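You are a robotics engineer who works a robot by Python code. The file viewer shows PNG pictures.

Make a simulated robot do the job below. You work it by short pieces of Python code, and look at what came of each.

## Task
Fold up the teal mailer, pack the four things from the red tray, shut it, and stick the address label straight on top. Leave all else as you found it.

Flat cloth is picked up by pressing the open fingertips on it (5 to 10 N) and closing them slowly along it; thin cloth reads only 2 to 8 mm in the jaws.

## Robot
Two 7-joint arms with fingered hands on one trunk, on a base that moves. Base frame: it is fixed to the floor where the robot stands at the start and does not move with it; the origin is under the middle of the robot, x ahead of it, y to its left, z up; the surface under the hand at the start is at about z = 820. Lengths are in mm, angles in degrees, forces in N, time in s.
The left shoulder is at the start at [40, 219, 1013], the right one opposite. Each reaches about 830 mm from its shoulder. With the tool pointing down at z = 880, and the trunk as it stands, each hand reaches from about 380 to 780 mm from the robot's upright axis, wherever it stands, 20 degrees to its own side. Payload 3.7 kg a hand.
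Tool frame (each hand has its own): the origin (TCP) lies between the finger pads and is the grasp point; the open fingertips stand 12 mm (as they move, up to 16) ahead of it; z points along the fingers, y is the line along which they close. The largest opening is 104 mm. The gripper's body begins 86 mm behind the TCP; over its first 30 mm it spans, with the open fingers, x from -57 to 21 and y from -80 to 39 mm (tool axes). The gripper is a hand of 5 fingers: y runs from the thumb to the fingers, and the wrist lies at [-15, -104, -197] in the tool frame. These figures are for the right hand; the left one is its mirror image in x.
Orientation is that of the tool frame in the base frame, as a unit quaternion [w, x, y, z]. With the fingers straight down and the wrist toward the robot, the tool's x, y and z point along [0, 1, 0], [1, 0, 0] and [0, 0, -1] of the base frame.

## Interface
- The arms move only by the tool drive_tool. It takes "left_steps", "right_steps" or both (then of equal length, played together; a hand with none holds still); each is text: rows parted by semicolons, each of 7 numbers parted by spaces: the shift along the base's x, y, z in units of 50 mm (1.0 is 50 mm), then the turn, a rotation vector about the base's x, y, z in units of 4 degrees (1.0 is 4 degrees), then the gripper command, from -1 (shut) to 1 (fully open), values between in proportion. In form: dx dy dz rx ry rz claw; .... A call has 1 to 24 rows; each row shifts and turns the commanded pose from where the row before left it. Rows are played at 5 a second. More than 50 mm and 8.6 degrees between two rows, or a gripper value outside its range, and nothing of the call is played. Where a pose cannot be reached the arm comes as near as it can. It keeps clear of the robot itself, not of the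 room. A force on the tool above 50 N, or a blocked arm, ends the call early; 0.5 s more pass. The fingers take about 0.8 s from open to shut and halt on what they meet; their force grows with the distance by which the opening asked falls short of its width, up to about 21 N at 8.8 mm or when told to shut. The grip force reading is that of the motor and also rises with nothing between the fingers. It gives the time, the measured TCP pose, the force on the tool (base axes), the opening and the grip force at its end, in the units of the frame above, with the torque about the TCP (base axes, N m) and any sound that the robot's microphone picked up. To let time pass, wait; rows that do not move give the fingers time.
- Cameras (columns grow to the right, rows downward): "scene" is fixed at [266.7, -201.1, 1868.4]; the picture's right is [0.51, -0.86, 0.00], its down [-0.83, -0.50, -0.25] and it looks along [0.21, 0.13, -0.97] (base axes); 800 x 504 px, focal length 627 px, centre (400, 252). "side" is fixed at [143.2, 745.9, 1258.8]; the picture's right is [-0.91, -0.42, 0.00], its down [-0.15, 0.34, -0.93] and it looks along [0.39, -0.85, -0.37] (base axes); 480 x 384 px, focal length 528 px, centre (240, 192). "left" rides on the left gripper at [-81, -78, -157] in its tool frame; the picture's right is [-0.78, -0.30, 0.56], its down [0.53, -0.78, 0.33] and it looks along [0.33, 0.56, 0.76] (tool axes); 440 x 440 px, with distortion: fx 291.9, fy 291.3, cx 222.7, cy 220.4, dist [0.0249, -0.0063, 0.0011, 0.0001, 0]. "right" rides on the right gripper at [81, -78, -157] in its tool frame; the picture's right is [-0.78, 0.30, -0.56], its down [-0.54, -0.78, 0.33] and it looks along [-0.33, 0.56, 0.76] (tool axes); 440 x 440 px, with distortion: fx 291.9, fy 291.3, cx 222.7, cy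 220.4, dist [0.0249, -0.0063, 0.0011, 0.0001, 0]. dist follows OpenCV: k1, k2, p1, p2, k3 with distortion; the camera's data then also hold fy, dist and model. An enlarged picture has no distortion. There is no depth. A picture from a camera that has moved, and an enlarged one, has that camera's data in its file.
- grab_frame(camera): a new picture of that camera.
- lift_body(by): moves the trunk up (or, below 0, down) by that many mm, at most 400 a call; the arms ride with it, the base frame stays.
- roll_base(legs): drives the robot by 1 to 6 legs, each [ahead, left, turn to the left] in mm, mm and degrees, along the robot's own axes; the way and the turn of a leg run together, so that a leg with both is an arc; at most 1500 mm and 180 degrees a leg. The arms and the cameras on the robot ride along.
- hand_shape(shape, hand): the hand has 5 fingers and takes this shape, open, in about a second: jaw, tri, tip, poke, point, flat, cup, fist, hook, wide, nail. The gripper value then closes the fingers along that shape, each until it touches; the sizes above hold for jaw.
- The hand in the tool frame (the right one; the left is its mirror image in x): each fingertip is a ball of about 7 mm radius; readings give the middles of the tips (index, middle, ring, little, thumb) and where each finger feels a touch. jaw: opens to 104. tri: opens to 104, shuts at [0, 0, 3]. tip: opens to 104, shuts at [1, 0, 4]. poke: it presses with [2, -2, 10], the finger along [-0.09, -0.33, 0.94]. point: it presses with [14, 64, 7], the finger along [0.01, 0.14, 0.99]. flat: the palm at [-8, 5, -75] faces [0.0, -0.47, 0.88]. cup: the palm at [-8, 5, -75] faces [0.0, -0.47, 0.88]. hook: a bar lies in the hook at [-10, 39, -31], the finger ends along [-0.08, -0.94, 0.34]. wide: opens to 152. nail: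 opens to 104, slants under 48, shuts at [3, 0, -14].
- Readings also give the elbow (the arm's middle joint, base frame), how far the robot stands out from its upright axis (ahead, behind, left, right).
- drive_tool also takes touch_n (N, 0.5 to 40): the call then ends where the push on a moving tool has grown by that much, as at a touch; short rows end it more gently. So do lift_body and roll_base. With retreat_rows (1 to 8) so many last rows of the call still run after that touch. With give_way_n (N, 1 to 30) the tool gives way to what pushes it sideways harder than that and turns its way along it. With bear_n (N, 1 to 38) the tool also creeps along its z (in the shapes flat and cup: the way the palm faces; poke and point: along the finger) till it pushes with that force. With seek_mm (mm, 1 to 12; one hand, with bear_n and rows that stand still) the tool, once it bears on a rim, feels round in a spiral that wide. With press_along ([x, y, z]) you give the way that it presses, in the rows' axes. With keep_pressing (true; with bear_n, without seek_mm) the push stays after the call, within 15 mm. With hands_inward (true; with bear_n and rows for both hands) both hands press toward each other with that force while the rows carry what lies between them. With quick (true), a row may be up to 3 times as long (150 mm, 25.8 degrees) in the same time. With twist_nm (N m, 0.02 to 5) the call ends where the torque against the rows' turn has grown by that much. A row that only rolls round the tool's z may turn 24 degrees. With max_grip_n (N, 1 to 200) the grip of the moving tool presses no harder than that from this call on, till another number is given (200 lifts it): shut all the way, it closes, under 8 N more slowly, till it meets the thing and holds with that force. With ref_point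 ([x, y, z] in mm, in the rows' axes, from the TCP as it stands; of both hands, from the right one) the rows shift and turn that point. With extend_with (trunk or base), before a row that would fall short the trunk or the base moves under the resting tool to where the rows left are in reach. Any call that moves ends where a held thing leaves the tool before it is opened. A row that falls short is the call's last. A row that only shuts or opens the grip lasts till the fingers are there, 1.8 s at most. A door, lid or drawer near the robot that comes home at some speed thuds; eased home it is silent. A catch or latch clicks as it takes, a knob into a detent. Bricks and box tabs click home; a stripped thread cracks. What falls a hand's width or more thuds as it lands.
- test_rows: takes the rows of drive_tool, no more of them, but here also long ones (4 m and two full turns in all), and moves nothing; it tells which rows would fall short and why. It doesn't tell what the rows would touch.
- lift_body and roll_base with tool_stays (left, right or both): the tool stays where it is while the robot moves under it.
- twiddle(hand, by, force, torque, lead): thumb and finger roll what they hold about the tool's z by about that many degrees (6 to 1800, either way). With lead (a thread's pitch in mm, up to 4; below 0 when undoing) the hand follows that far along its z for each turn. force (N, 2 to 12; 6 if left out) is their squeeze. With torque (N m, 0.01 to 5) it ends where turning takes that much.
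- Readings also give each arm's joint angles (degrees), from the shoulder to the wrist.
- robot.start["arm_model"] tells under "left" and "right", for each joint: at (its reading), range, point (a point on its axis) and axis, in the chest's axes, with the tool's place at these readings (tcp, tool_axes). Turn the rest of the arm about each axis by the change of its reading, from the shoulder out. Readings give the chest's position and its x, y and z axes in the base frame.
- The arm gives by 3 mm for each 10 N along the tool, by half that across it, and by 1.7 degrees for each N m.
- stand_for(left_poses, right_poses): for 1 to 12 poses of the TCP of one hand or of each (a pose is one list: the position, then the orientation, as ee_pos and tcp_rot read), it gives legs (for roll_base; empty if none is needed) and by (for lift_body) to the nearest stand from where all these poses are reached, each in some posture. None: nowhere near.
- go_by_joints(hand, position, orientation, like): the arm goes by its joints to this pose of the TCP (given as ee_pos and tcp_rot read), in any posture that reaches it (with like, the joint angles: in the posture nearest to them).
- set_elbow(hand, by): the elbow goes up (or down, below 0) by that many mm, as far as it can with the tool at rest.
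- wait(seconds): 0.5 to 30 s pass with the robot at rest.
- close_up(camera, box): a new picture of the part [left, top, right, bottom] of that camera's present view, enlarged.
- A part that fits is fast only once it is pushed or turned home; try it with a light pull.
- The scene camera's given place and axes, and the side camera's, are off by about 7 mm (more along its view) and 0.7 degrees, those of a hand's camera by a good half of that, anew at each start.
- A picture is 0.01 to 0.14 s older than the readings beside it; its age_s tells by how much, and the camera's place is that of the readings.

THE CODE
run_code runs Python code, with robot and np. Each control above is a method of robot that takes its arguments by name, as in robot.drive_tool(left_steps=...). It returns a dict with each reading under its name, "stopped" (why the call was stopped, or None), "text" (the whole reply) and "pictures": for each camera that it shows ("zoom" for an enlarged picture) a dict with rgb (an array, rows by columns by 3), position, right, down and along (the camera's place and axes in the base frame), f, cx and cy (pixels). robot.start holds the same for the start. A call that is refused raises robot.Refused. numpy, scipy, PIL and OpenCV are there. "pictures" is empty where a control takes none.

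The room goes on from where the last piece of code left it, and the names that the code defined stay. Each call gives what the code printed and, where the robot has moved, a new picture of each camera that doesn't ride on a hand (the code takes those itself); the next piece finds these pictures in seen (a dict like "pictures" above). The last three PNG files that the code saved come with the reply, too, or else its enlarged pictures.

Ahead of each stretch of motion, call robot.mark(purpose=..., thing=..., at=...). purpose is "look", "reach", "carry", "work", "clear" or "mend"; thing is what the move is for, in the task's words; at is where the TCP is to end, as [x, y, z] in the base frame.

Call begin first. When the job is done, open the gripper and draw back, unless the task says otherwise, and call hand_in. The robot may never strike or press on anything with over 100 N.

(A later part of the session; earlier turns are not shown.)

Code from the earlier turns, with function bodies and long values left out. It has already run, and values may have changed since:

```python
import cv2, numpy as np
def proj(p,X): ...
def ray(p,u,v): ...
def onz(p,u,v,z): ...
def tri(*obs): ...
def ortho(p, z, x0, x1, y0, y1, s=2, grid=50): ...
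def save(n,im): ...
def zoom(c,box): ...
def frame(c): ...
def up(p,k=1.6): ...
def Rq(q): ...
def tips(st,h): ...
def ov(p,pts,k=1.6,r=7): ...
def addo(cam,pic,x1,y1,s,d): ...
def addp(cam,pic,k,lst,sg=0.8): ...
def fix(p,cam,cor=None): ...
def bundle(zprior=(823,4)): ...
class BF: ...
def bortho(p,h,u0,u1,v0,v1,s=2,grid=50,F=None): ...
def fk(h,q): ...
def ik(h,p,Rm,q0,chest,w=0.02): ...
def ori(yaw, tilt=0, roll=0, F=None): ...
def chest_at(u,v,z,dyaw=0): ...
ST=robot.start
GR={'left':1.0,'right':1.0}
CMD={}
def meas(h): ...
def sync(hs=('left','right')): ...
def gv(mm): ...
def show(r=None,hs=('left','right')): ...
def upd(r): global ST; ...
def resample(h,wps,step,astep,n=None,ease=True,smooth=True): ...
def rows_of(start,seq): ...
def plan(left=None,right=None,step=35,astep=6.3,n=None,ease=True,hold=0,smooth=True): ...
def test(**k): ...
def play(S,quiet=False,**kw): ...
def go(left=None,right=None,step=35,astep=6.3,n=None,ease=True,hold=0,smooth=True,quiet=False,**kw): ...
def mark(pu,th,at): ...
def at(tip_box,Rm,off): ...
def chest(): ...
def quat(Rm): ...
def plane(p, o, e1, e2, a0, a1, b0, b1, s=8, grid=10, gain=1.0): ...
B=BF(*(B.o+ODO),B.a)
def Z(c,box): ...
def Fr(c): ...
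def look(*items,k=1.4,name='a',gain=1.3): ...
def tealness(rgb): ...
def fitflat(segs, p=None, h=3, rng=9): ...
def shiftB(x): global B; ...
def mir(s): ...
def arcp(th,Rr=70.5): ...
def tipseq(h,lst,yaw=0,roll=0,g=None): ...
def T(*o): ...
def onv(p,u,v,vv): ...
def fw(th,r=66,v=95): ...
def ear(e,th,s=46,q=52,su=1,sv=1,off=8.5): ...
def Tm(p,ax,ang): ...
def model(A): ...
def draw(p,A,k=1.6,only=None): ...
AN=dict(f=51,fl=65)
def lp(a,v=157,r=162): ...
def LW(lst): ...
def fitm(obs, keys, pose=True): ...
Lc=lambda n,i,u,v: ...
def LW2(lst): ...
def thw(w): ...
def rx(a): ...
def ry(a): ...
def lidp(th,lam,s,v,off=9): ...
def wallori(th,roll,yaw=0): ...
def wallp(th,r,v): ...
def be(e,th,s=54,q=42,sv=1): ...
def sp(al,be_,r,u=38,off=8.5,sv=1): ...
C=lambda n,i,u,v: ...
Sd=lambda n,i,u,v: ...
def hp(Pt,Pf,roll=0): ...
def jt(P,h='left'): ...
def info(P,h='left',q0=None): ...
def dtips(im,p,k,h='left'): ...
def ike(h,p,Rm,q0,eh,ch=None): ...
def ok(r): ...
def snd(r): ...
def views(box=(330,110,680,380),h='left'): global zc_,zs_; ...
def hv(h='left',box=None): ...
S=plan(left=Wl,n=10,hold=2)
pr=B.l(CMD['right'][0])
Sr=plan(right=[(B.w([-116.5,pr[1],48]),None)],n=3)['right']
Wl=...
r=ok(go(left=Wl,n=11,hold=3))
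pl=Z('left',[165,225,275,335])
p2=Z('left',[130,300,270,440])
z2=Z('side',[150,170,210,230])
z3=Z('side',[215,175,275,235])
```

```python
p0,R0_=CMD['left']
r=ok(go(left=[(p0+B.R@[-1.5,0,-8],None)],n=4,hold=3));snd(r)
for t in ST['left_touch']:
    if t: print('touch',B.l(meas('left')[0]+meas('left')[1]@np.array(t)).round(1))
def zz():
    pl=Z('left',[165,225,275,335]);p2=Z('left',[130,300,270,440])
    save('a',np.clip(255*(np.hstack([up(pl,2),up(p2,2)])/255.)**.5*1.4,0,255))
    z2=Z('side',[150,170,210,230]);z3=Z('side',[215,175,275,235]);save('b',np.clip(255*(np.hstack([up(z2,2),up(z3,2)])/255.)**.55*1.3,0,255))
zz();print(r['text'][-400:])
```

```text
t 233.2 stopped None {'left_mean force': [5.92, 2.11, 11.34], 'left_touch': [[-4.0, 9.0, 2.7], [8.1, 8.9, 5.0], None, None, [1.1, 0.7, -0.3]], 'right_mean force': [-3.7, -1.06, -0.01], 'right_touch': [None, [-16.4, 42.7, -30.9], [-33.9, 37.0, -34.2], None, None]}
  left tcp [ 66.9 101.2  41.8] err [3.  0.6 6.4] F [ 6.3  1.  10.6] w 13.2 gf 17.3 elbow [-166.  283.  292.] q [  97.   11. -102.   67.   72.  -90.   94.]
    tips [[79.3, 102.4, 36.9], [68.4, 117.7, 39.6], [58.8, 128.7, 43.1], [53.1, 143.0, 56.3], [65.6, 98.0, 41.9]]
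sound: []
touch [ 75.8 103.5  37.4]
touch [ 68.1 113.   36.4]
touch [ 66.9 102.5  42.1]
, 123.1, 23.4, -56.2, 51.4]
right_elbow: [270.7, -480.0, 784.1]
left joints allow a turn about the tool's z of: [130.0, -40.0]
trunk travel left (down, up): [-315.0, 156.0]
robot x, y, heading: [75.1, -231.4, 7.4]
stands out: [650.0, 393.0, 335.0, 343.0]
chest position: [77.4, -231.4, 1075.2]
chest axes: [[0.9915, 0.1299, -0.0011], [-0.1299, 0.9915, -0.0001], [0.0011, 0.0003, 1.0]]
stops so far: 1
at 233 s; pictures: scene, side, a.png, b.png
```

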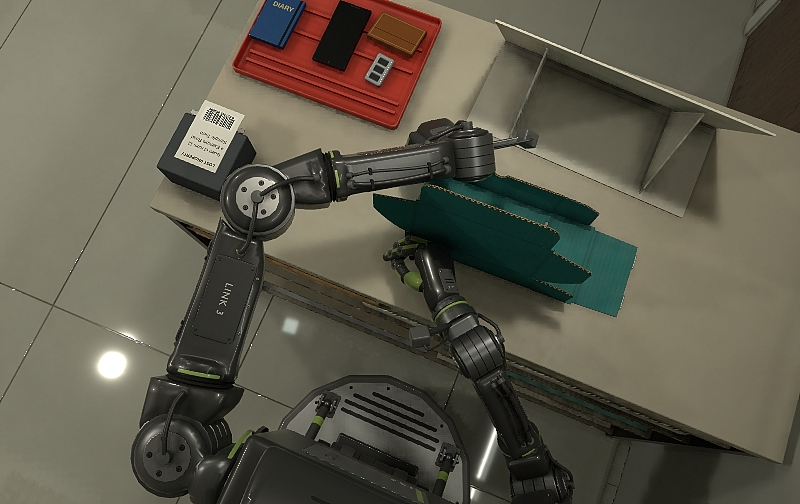

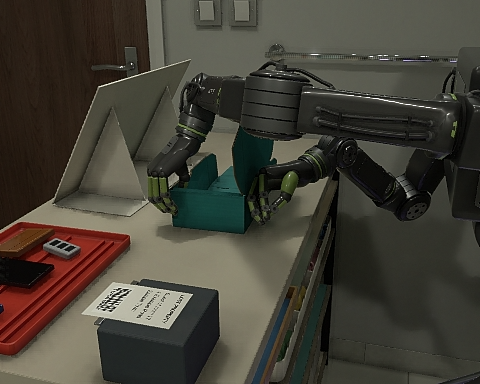

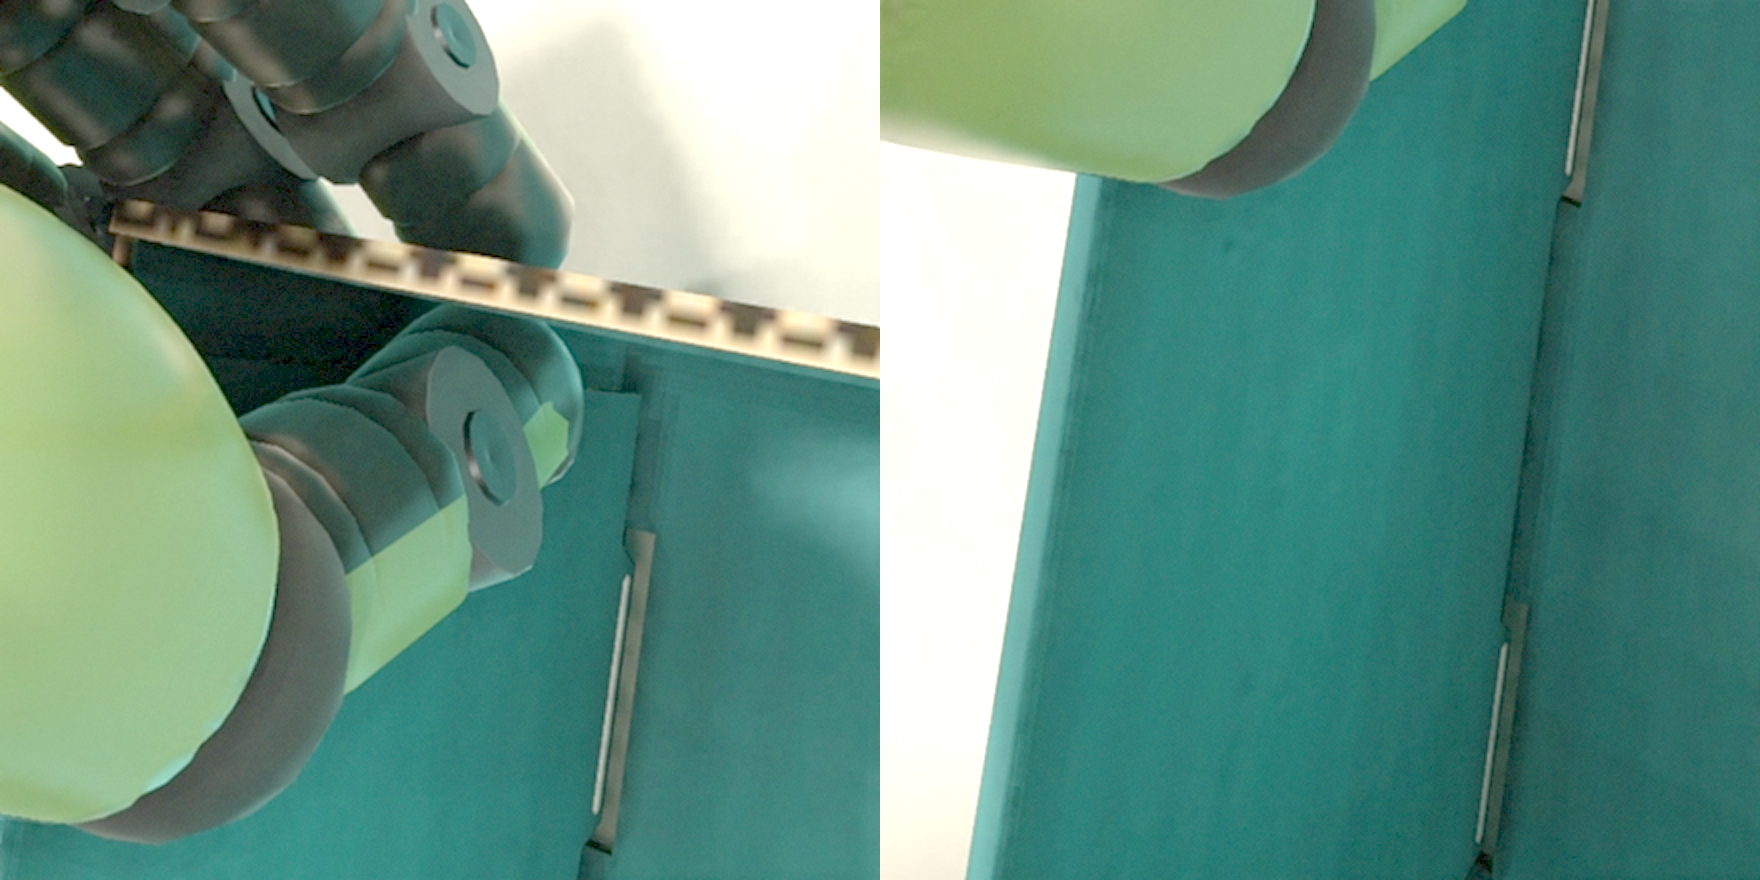

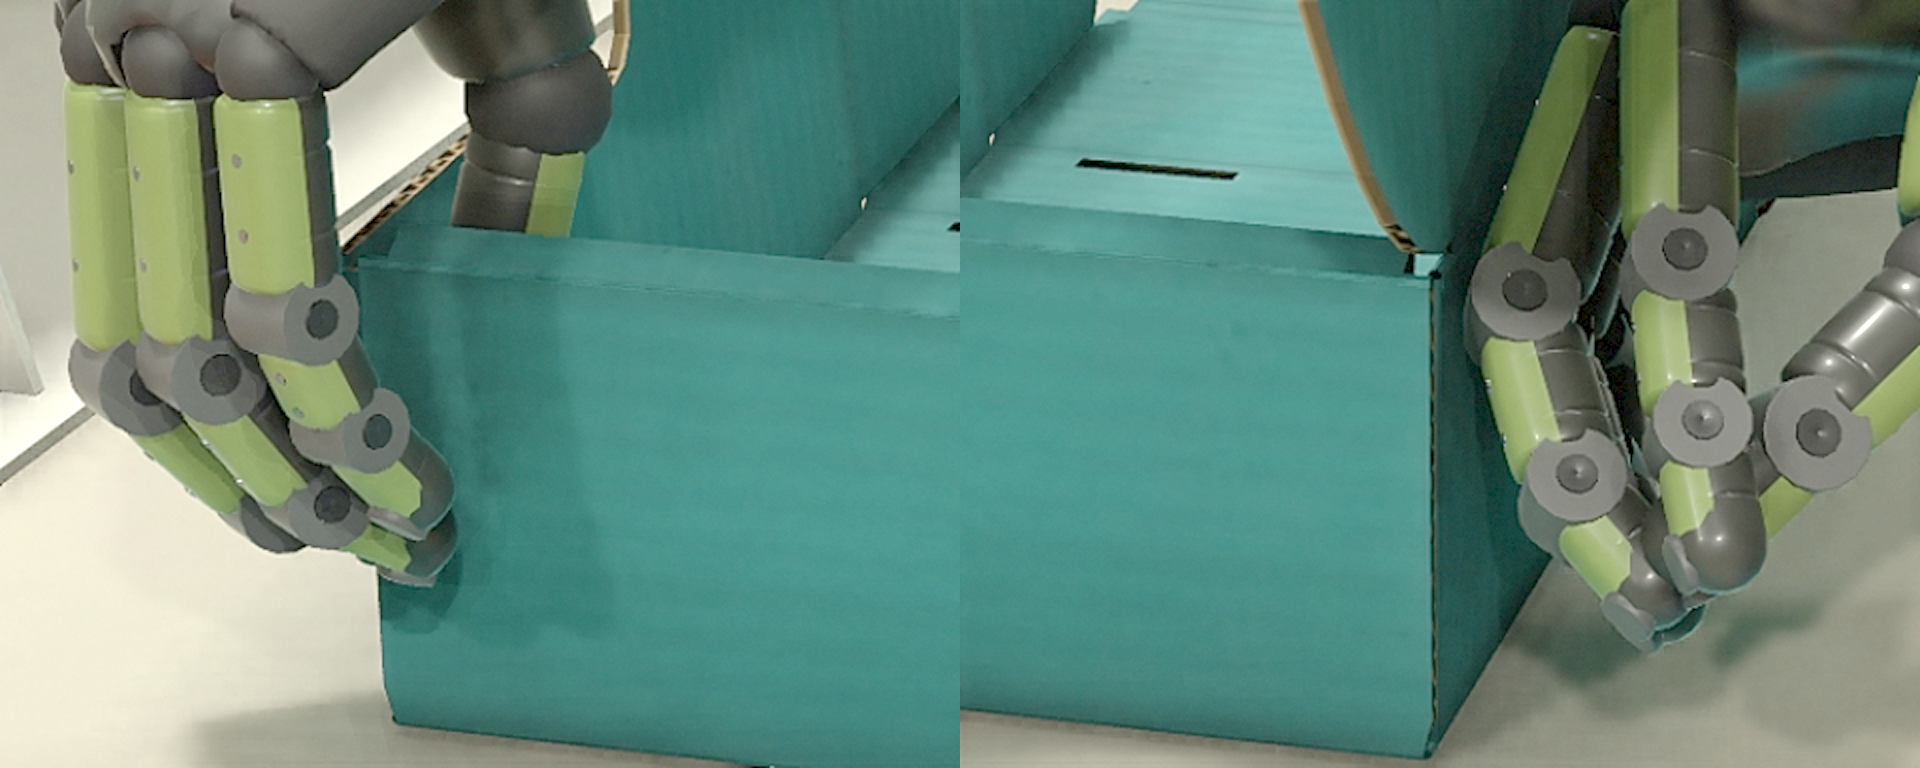

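```python
Wl=[hp((57,95,46),(74.5,111,41),6),hp((50,88,53),(74.5,113,45),5)]
for P in Wl: info(P)
r=ok(go(left=Wl,n=6,hold=2));snd(r);show(hs=['right'])
def touches(h='left'):
    for i,t in enumerate(ST.get(h+'_touch') or []):
        if t: print('touch',i,B.l(meas(h)[0]+meas(h)[1]@np.array(t)).round(1))
touches();pl=hv();views()
```

```text
w 10 [[78, 106, 40], [67, 119, 41], [58, 132, 47], [50, 144, 63], [57, 95, 46], [25, 58, 261], [98, 1, 207]] q [96, 11, -101, 64, 75, -92, 94] e 0.0 elb [-164.  281.  288.]
w 22 [[79, 109, 44], [67, 121, 45], [57, 134, 50], [48, 145, 66], [50, 88, 53], [24, 58, 268], [100, 4, 215]] q [97, 12, -100, 64, 77, -93, 98] e 0.0 elb [-164.  282.  290.]
t 235.3 stopped None {'left_mean force': [4.01, 0.61, -0.58], 'left_touch': [[-1.7, 16.5, 4.7], [8.3, 15.9, 4.4], None, None, [3.2, -7.0, 3.6]], 'right_mean force': [-3.83, -0.83, 0.59], 'right_touch': [None, [-15.5, 42.6, -31.0], [-34.1, 37.1, -34.6], None, None]}
  left tcp [ 63.1 100.2  52.2] err [ 0.2 -0.6  0.3] F [ 1.3 -0.6 -0.1] w 22.6 gf 5.1 elbow [-166.  281.  294.] q [  97.   11. -101.   64.   77.  -92.   98.]
    tips [[80.5, 109.5, 43.1], [67.7, 122.0, 45.7], [55.2, 130.6, 51.2], [47.2, 143.7, 63.9], [54.9, 89.9, 52.0]]
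sound: []
t 235.3 stopped None {'left_mean force': [4.01, 0.61, -0.58], 'left_touch': [[-1.7, 16.5, 4.7], [8.3, 15.9, 4.4], None, None, [3.2, -7.0, 3.6]], 'right_mean force': [-3.83, -0.83, 0.59], 'right_touch': [None, [-15.5, 42.6, -31.0], [-34.1, 37.1, -34.6], None, None]}
  right tcp [-118.3  122.6   47.7] err [-1.7  0.7 -0.3] F [-2.4 -0.3  0.4] w 0.2 gf 21.4 elbow [-377. -244.  -32.] q [ 19.  12. -41. 123.  23. -56.  51.]
    tips [[-119.6, 127.3, 48.3], [-108.8, 120.1, 38.2], [-105.9, 105.9, 28.9], [-99.0, 88.7, 27.2], [-113.8, 120.2, 44.5]]
touch 0 [ 74.5 110.   43.8]
touch 1 [ 67.2 116.7  45. ]
touch 4 [55.3 97.2 50.6]
at 235 s; pictures: scene, side, a.png, b.png, c.png
```

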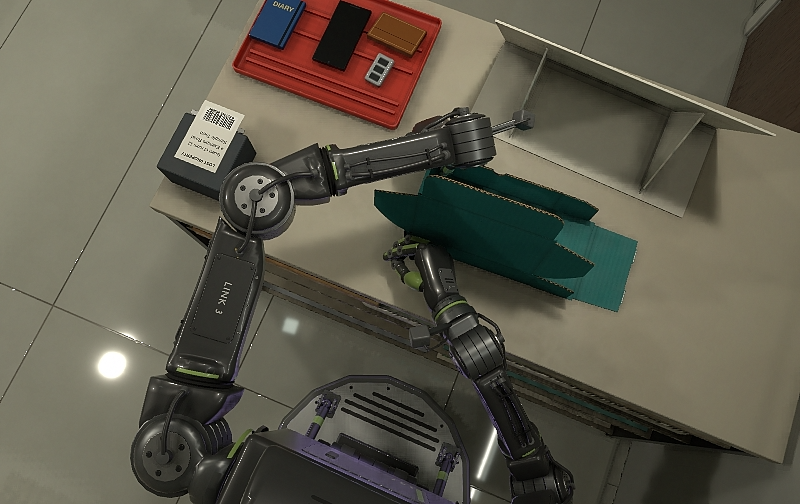

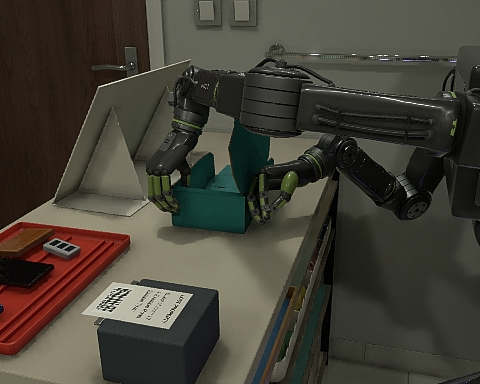

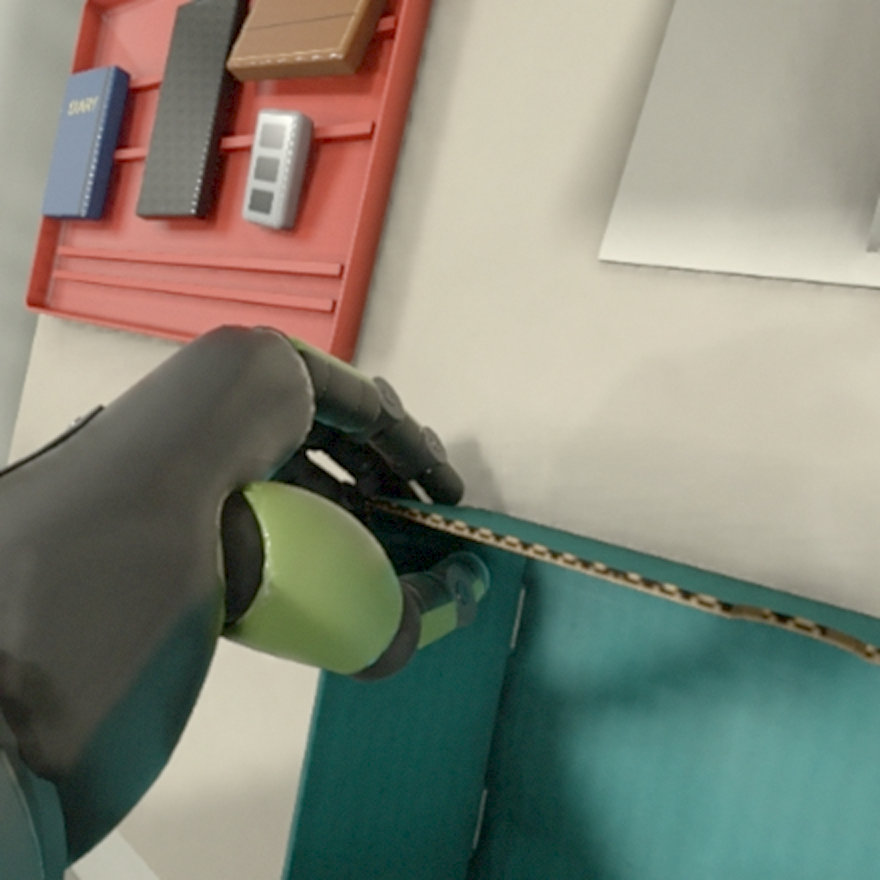

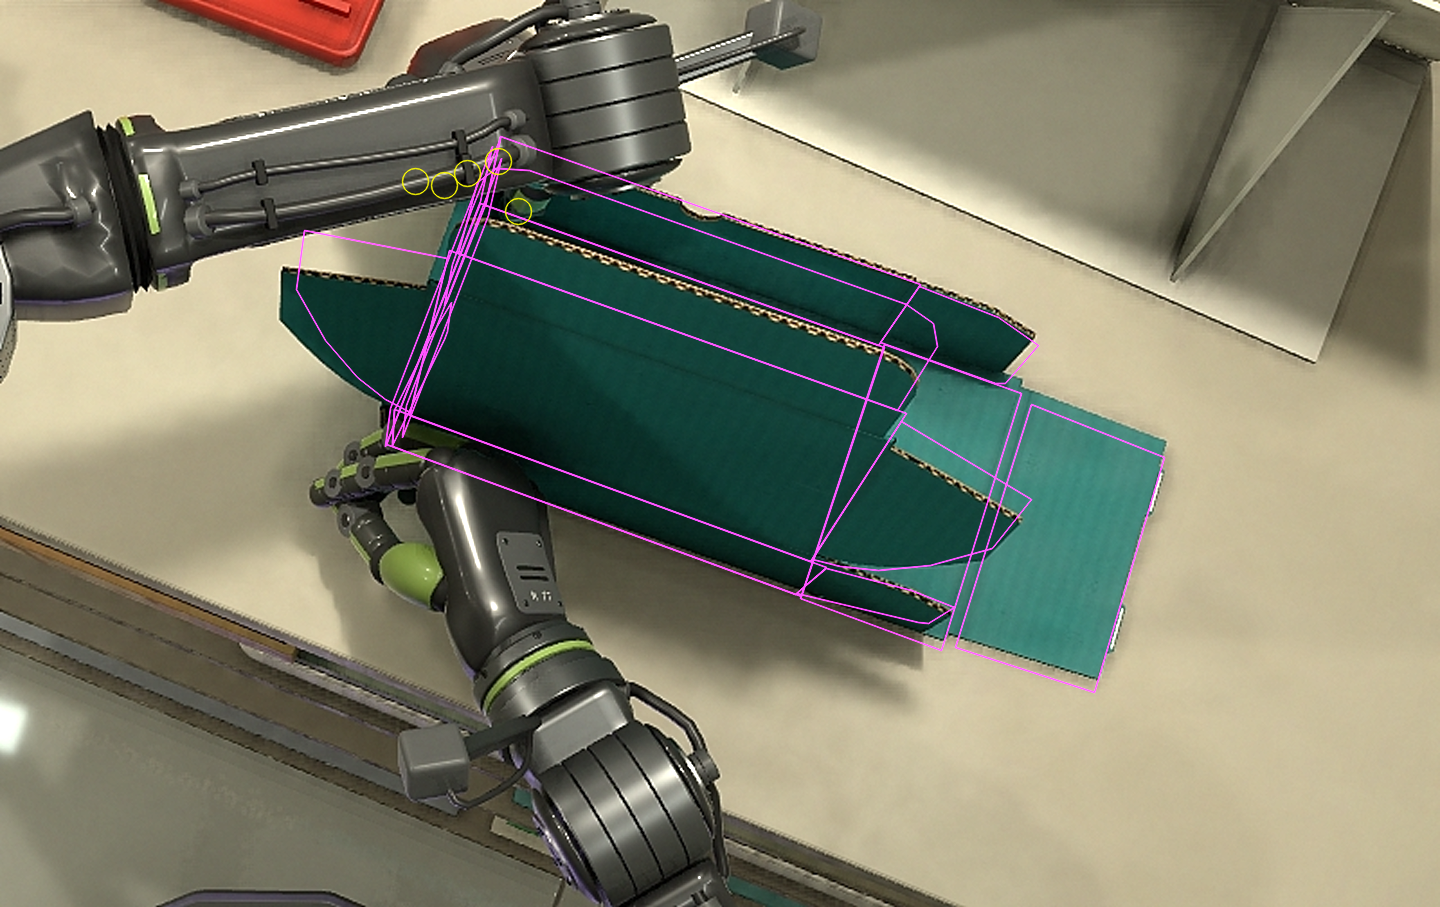

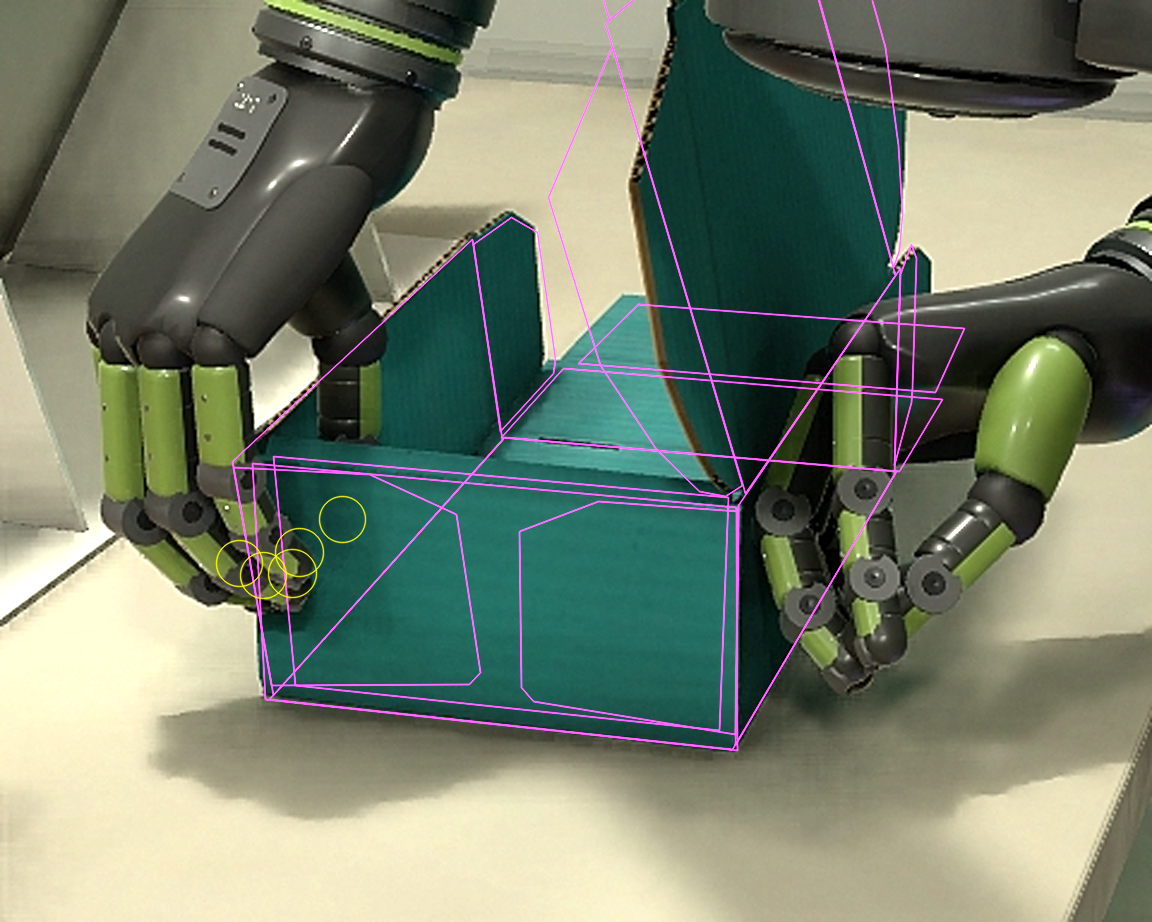

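```python
Wl=[hp((45,82,62),(74,113,49),4),hp((42,80,74),(74,113,57),2),hp((48,88,84),(74,113,64),0),hp((54,98,89),(74.5,113.5,67),-1),hp((56,104,91),(75,114,68),-2)]
for P in Wl: info(P)
r=test(left=Wl,n=12)
if not any('short' in k for k in r):
    mark('work','top of the left side wall',Wl[-1][0])
    r=ok(go(left=Wl,n=12,hold=2));snd(r);show(hs=['right']);touches()
    AN.update(f=90,ol=90,sl=45,il=65)
    pl=hv(box=[130,170,300,340]);views()
```

```text
w 30 [[78, 109, 48], [66, 120, 49], [56, 133, 53], [48, 146, 69], [45, 82, 62], [31, 68, 278], [107, 13, 226]] q [97, 12, -99, 63, 80, -93, 97] e 0.0 elb [-165.  286.  293.]
w 35 [[78, 109, 56], [66, 121, 56], [56, 134, 60], [48, 147, 75], [42, 80, 74], [33, 82, 290], [107, 23, 240]] q [97, 14, -97, 64, 82, -92, 96] e 0.0 elb [-167.  297.  295.]
w 27 [[78, 109, 64], [66, 121, 63], [57, 134, 66], [50, 150, 80], [48, 88, 84], [55, 115, 299], [124, 49, 252]] q [96, 16, -93, 59, 87, -91, 88] e 0.0 elb [-168.  307.  289.]
w 20 [[78, 109, 67], [67, 122, 66], [60, 137, 68], [57, 155, 80], [54, 98, 89], [94, 151, 297], [148, 71, 251]] q [93, 13, -88, 43, 94, -95, 70] e 0.0 elb [-164.  290.  277.]
w 17 [[78, 109, 68], [69, 123, 67], [64, 139, 69], [65, 158, 79], [56, 104, 91], [121, 163, 292], [159, 73, 248]] q [92, 4, -85, 21, 95, -99, 49] e 0.1 elb [-162.  240.  274.]
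12 rows: every row is in reach
left fingertips at the last pose, as now bent (base frame): [[662.0, -55.0, 883.0], [652.0, -41.0, 882.0], [641.0, -29.0, 888.0], [639.0, -10.0, 895.0], [643.0, -64.0, 908.0]]
t 239.5 stopped None {'left_mean force': [1.34, 0.47, -0.75], 'left_touch': [[-3.1, 18.2, 10.2], [5.7, 16.5, 10.6], None, None, [2.3, -6.1, -0.9]], 'right_mean force': [-1.37, -0.29, 0.04], 'right_touch': [None, [-16.2, 42.6, -28.7], [-34.2, 37.1, -35.0], None, None]}
  left tcp [ 67.7 110.4  81.7] err [0.3 0.3 0.2] F [ 2.8  0.9 -0.2] w 19.9 gf 3.8 elbow [-163.  245.  275.] q [ 93.   4. -86.  21.  96. -99.  50.]
    tips [[80.1, 109.1, 65.4], [71.4, 125.8, 64.3], [63.6, 139.1, 69.4], [65.3, 157.9, 77.4], [61.8, 105.3, 87.4]]
sound: []
t 239.5 stopped None {'left_mean force': [1.34, 0.47, -0.75], 'left_touch': [[-3.1, 18.2, 10.2], [5.7, 16.5, 10.6], None, None, [2.3, -6.1, -0.9]], 'right_mean force': [-1.37, -0.29, 0.04], 'right_touch': [None, [-16.2, 42.6, -28.7], [-34.2, 37.1, -35.0], None, None]}
  right tcp [-117.2  123.3   48.5] err [-0.6  1.4  0.5] F [-2.7 -0.2  0.2] w 0.2 gf 20.5 elbow [-377. -244.  -32.] q [ 19.  12. -41. 123.  24. -56.  51.]
    tips [[-118.4, 127.9, 49.1], [-107.7, 120.7, 39.0], [-104.8, 106.5, 29.8], [-97.9, 89.3, 28.0], [-112.7, 120.9, 45.3]]
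touch 0 [ 73.7 109.7  61.5]
touch 1 [ 68.1 116.7  62.3]
touch 4 [ 63.5 110.8  86.7]
at 239 s; pictures: scene, side, a.png, b.png, c.png
```

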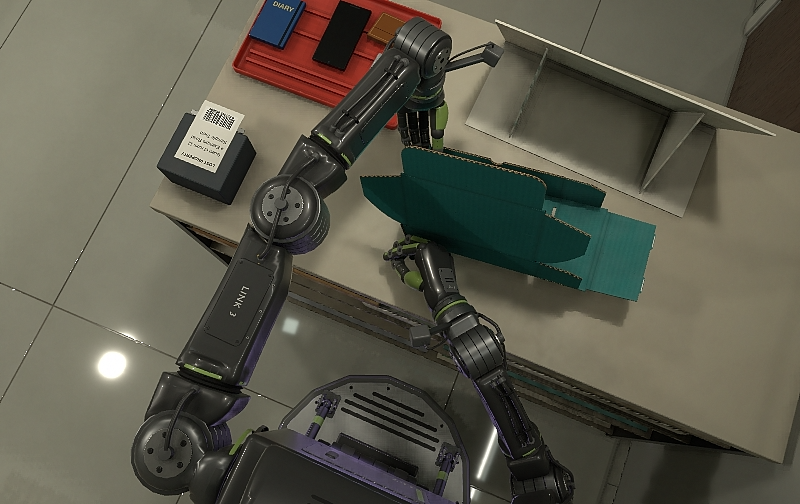

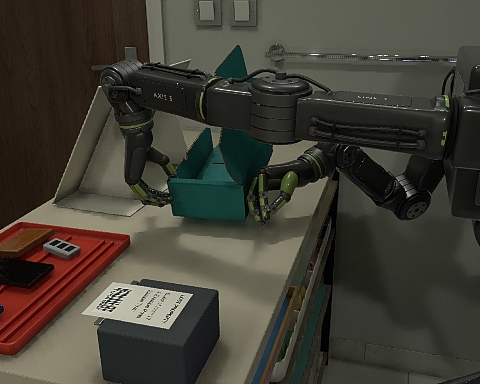

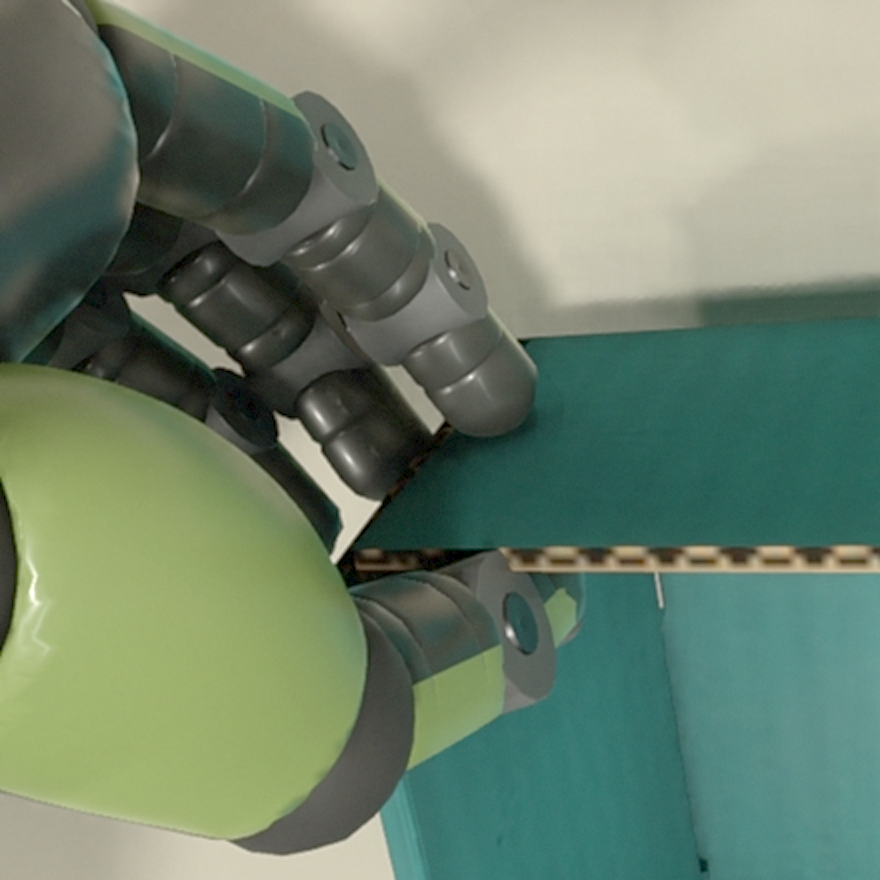

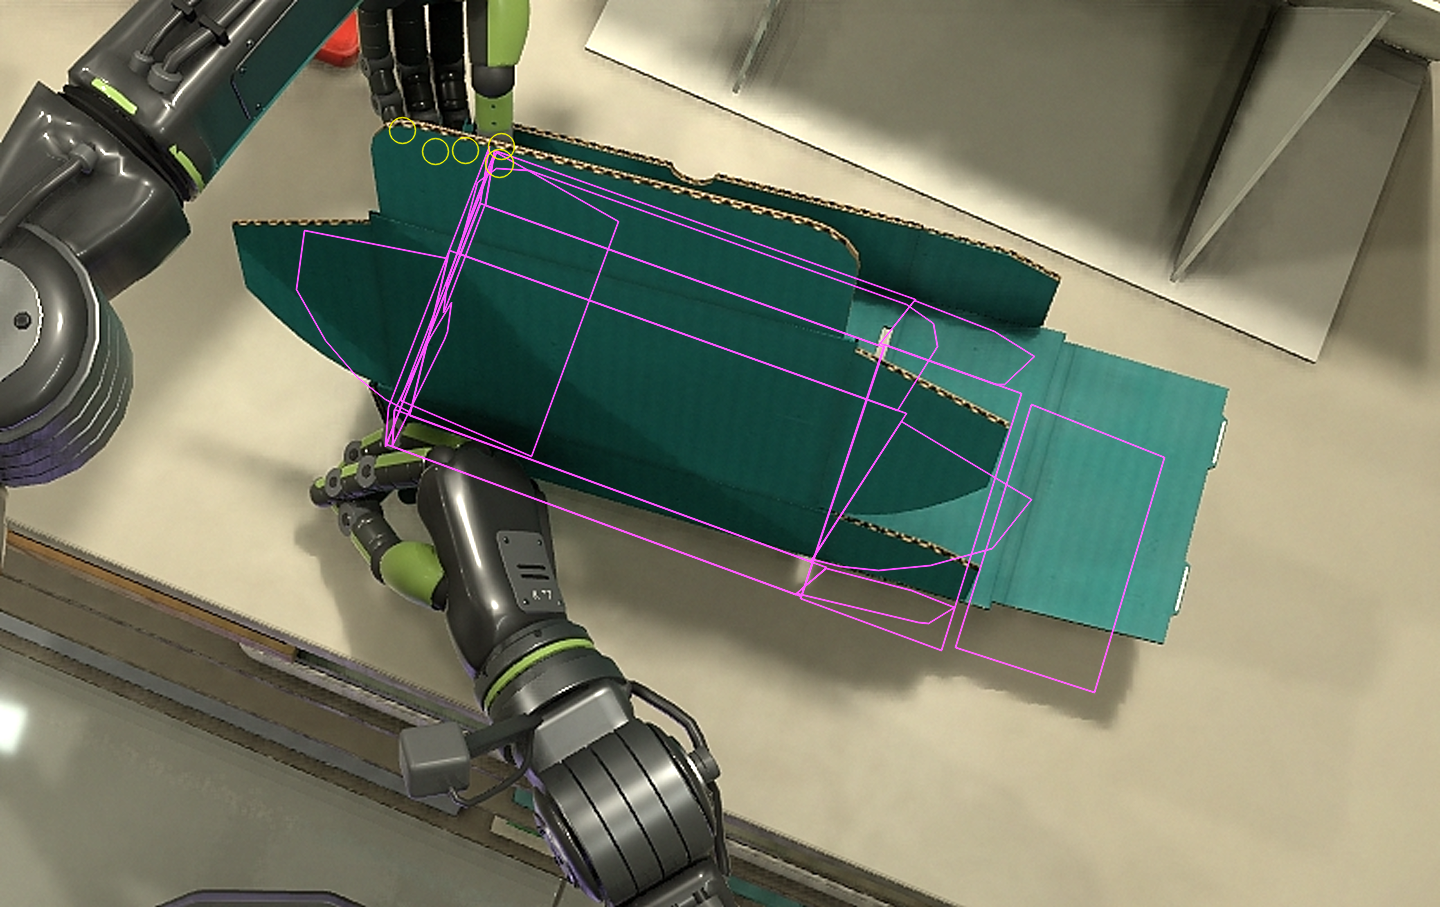

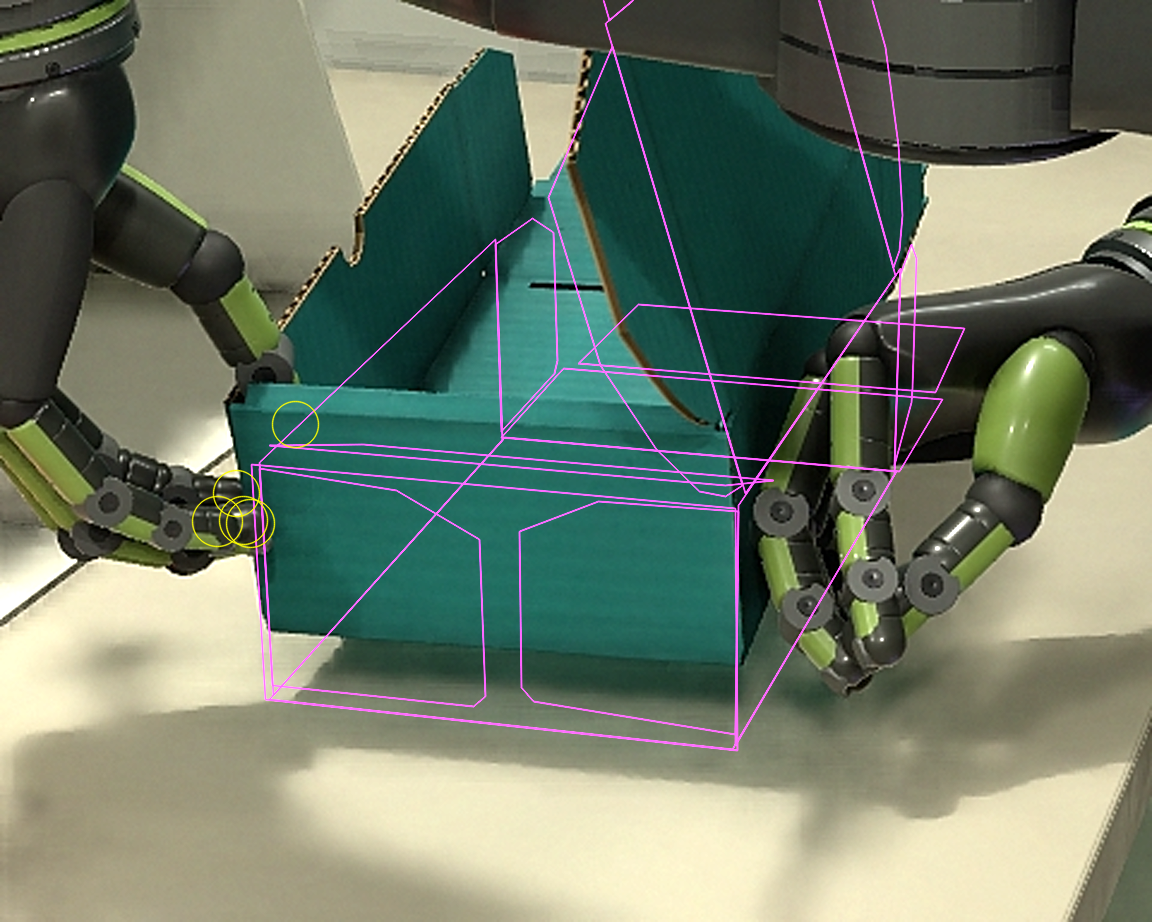

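```python
Wl=[hp((56,101,80),(75,114,66),-2),hp((54,96,69),(74.5,113.5,63),0),hp((52,93,63),(74.5,113,62),2)]
for P in Wl: info(P)
mark('mend','mailer, back on the table',Wl[-1][0])
r=ok(go(left=Wl,n=11,hold=2));snd(r);show(hs=['right']);touches()
AN.update(sl=60,il=95)
pl=hv();views()
```

```text
w 13 [[78, 109, 66], [68, 123, 65], [61, 138, 67], [57, 155, 80], [56, 101, 80], [65, 134, 297], [123, 55, 253]] q [94, 17, -89, 56, 86, -91, 77] e 0.0 elb [-167.  312.  278.]
w 14 [[78, 109, 63], [67, 122, 62], [58, 135, 66], [50, 149, 81], [54, 96, 69], [10, 78, 284], [85, 16, 239]] q [95, 17, -93, 72, 70, -93, 96] e 0.0 elb [-168.  312.  282.]
w 16 [[78, 109, 61], [67, 121, 61], [57, 134, 66], [47, 145, 81], [52, 93, 63], [-15, 44, 266], [66, -10, 222]] q [95, 14, -96, 75, 62, -97, 103] e 0.0 elb [-165.  296.  283.]
t 242.6 stopped None {'left_mean force': [2.66, 0.71, 0.84], 'left_touch': [[-4.4, 13.5, 2.6], [6.8, 15.9, 4.6], None, None, [3.4, -1.7, 2.3]], 'right_mean force': [-4.03, -1.15, -1.16], 'right_touch': [None, [-14.7, 43.0, -29.7], [-33.5, 36.9, -33.9], None, None]}
  left tcp [ 63.  100.6  67.1] err [-0.4 -2.4  1.6] F [ 3.8  0.6 -0.2] w 18.5 gf 0.0 elbow [-169.  292.  307.] q [ 100.   14. -103.   76.   68.  -93.  105.]
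    tips [[80.9, 108.0, 63.1], [70.6, 121.9, 63.0], [55.3, 130.0, 67.7], [46.6, 144.6, 79.8], [59.9, 95.0, 66.2]]
sound: []
t 242.6 stopped None {'left_mean force': [2.66, 0.71, 0.84], 'left_touch': [[-4.4, 13.5, 2.6], [6.8, 15.9, 4.6], None, None, [3.4, -1.7, 2.3]], 'right_mean force': [-4.03, -1.15, -1.16], 'right_touch': [None, [-14.7, 43.0, -29.7], [-33.5, 36.9, -33.9], None, None]}
  right tcp [-117.7  123.3   48.1] err [-1.1  1.4  0.1] F [-4.6 -0.8 -1.4] w 0.2 gf 20.9 elbow [-380. -245.  -31.] q [ 19.  12. -41. 123.  23. -56.  51.]
    tips [[-118.9, 128.0, 48.7], [-108.2, 120.8, 38.5], [-105.3, 106.6, 29.3], [-98.5, 89.4, 27.6], [-113.2, 120.9, 44.9]]
touch 0 [ 75.9 106.2  63.9]
touch 1 [ 70.2 116.2  62.1]
touch 4 [ 59.4 102.   65. ]
at 243 s; pictures: scene, side, a.png, b.png, c.png
```

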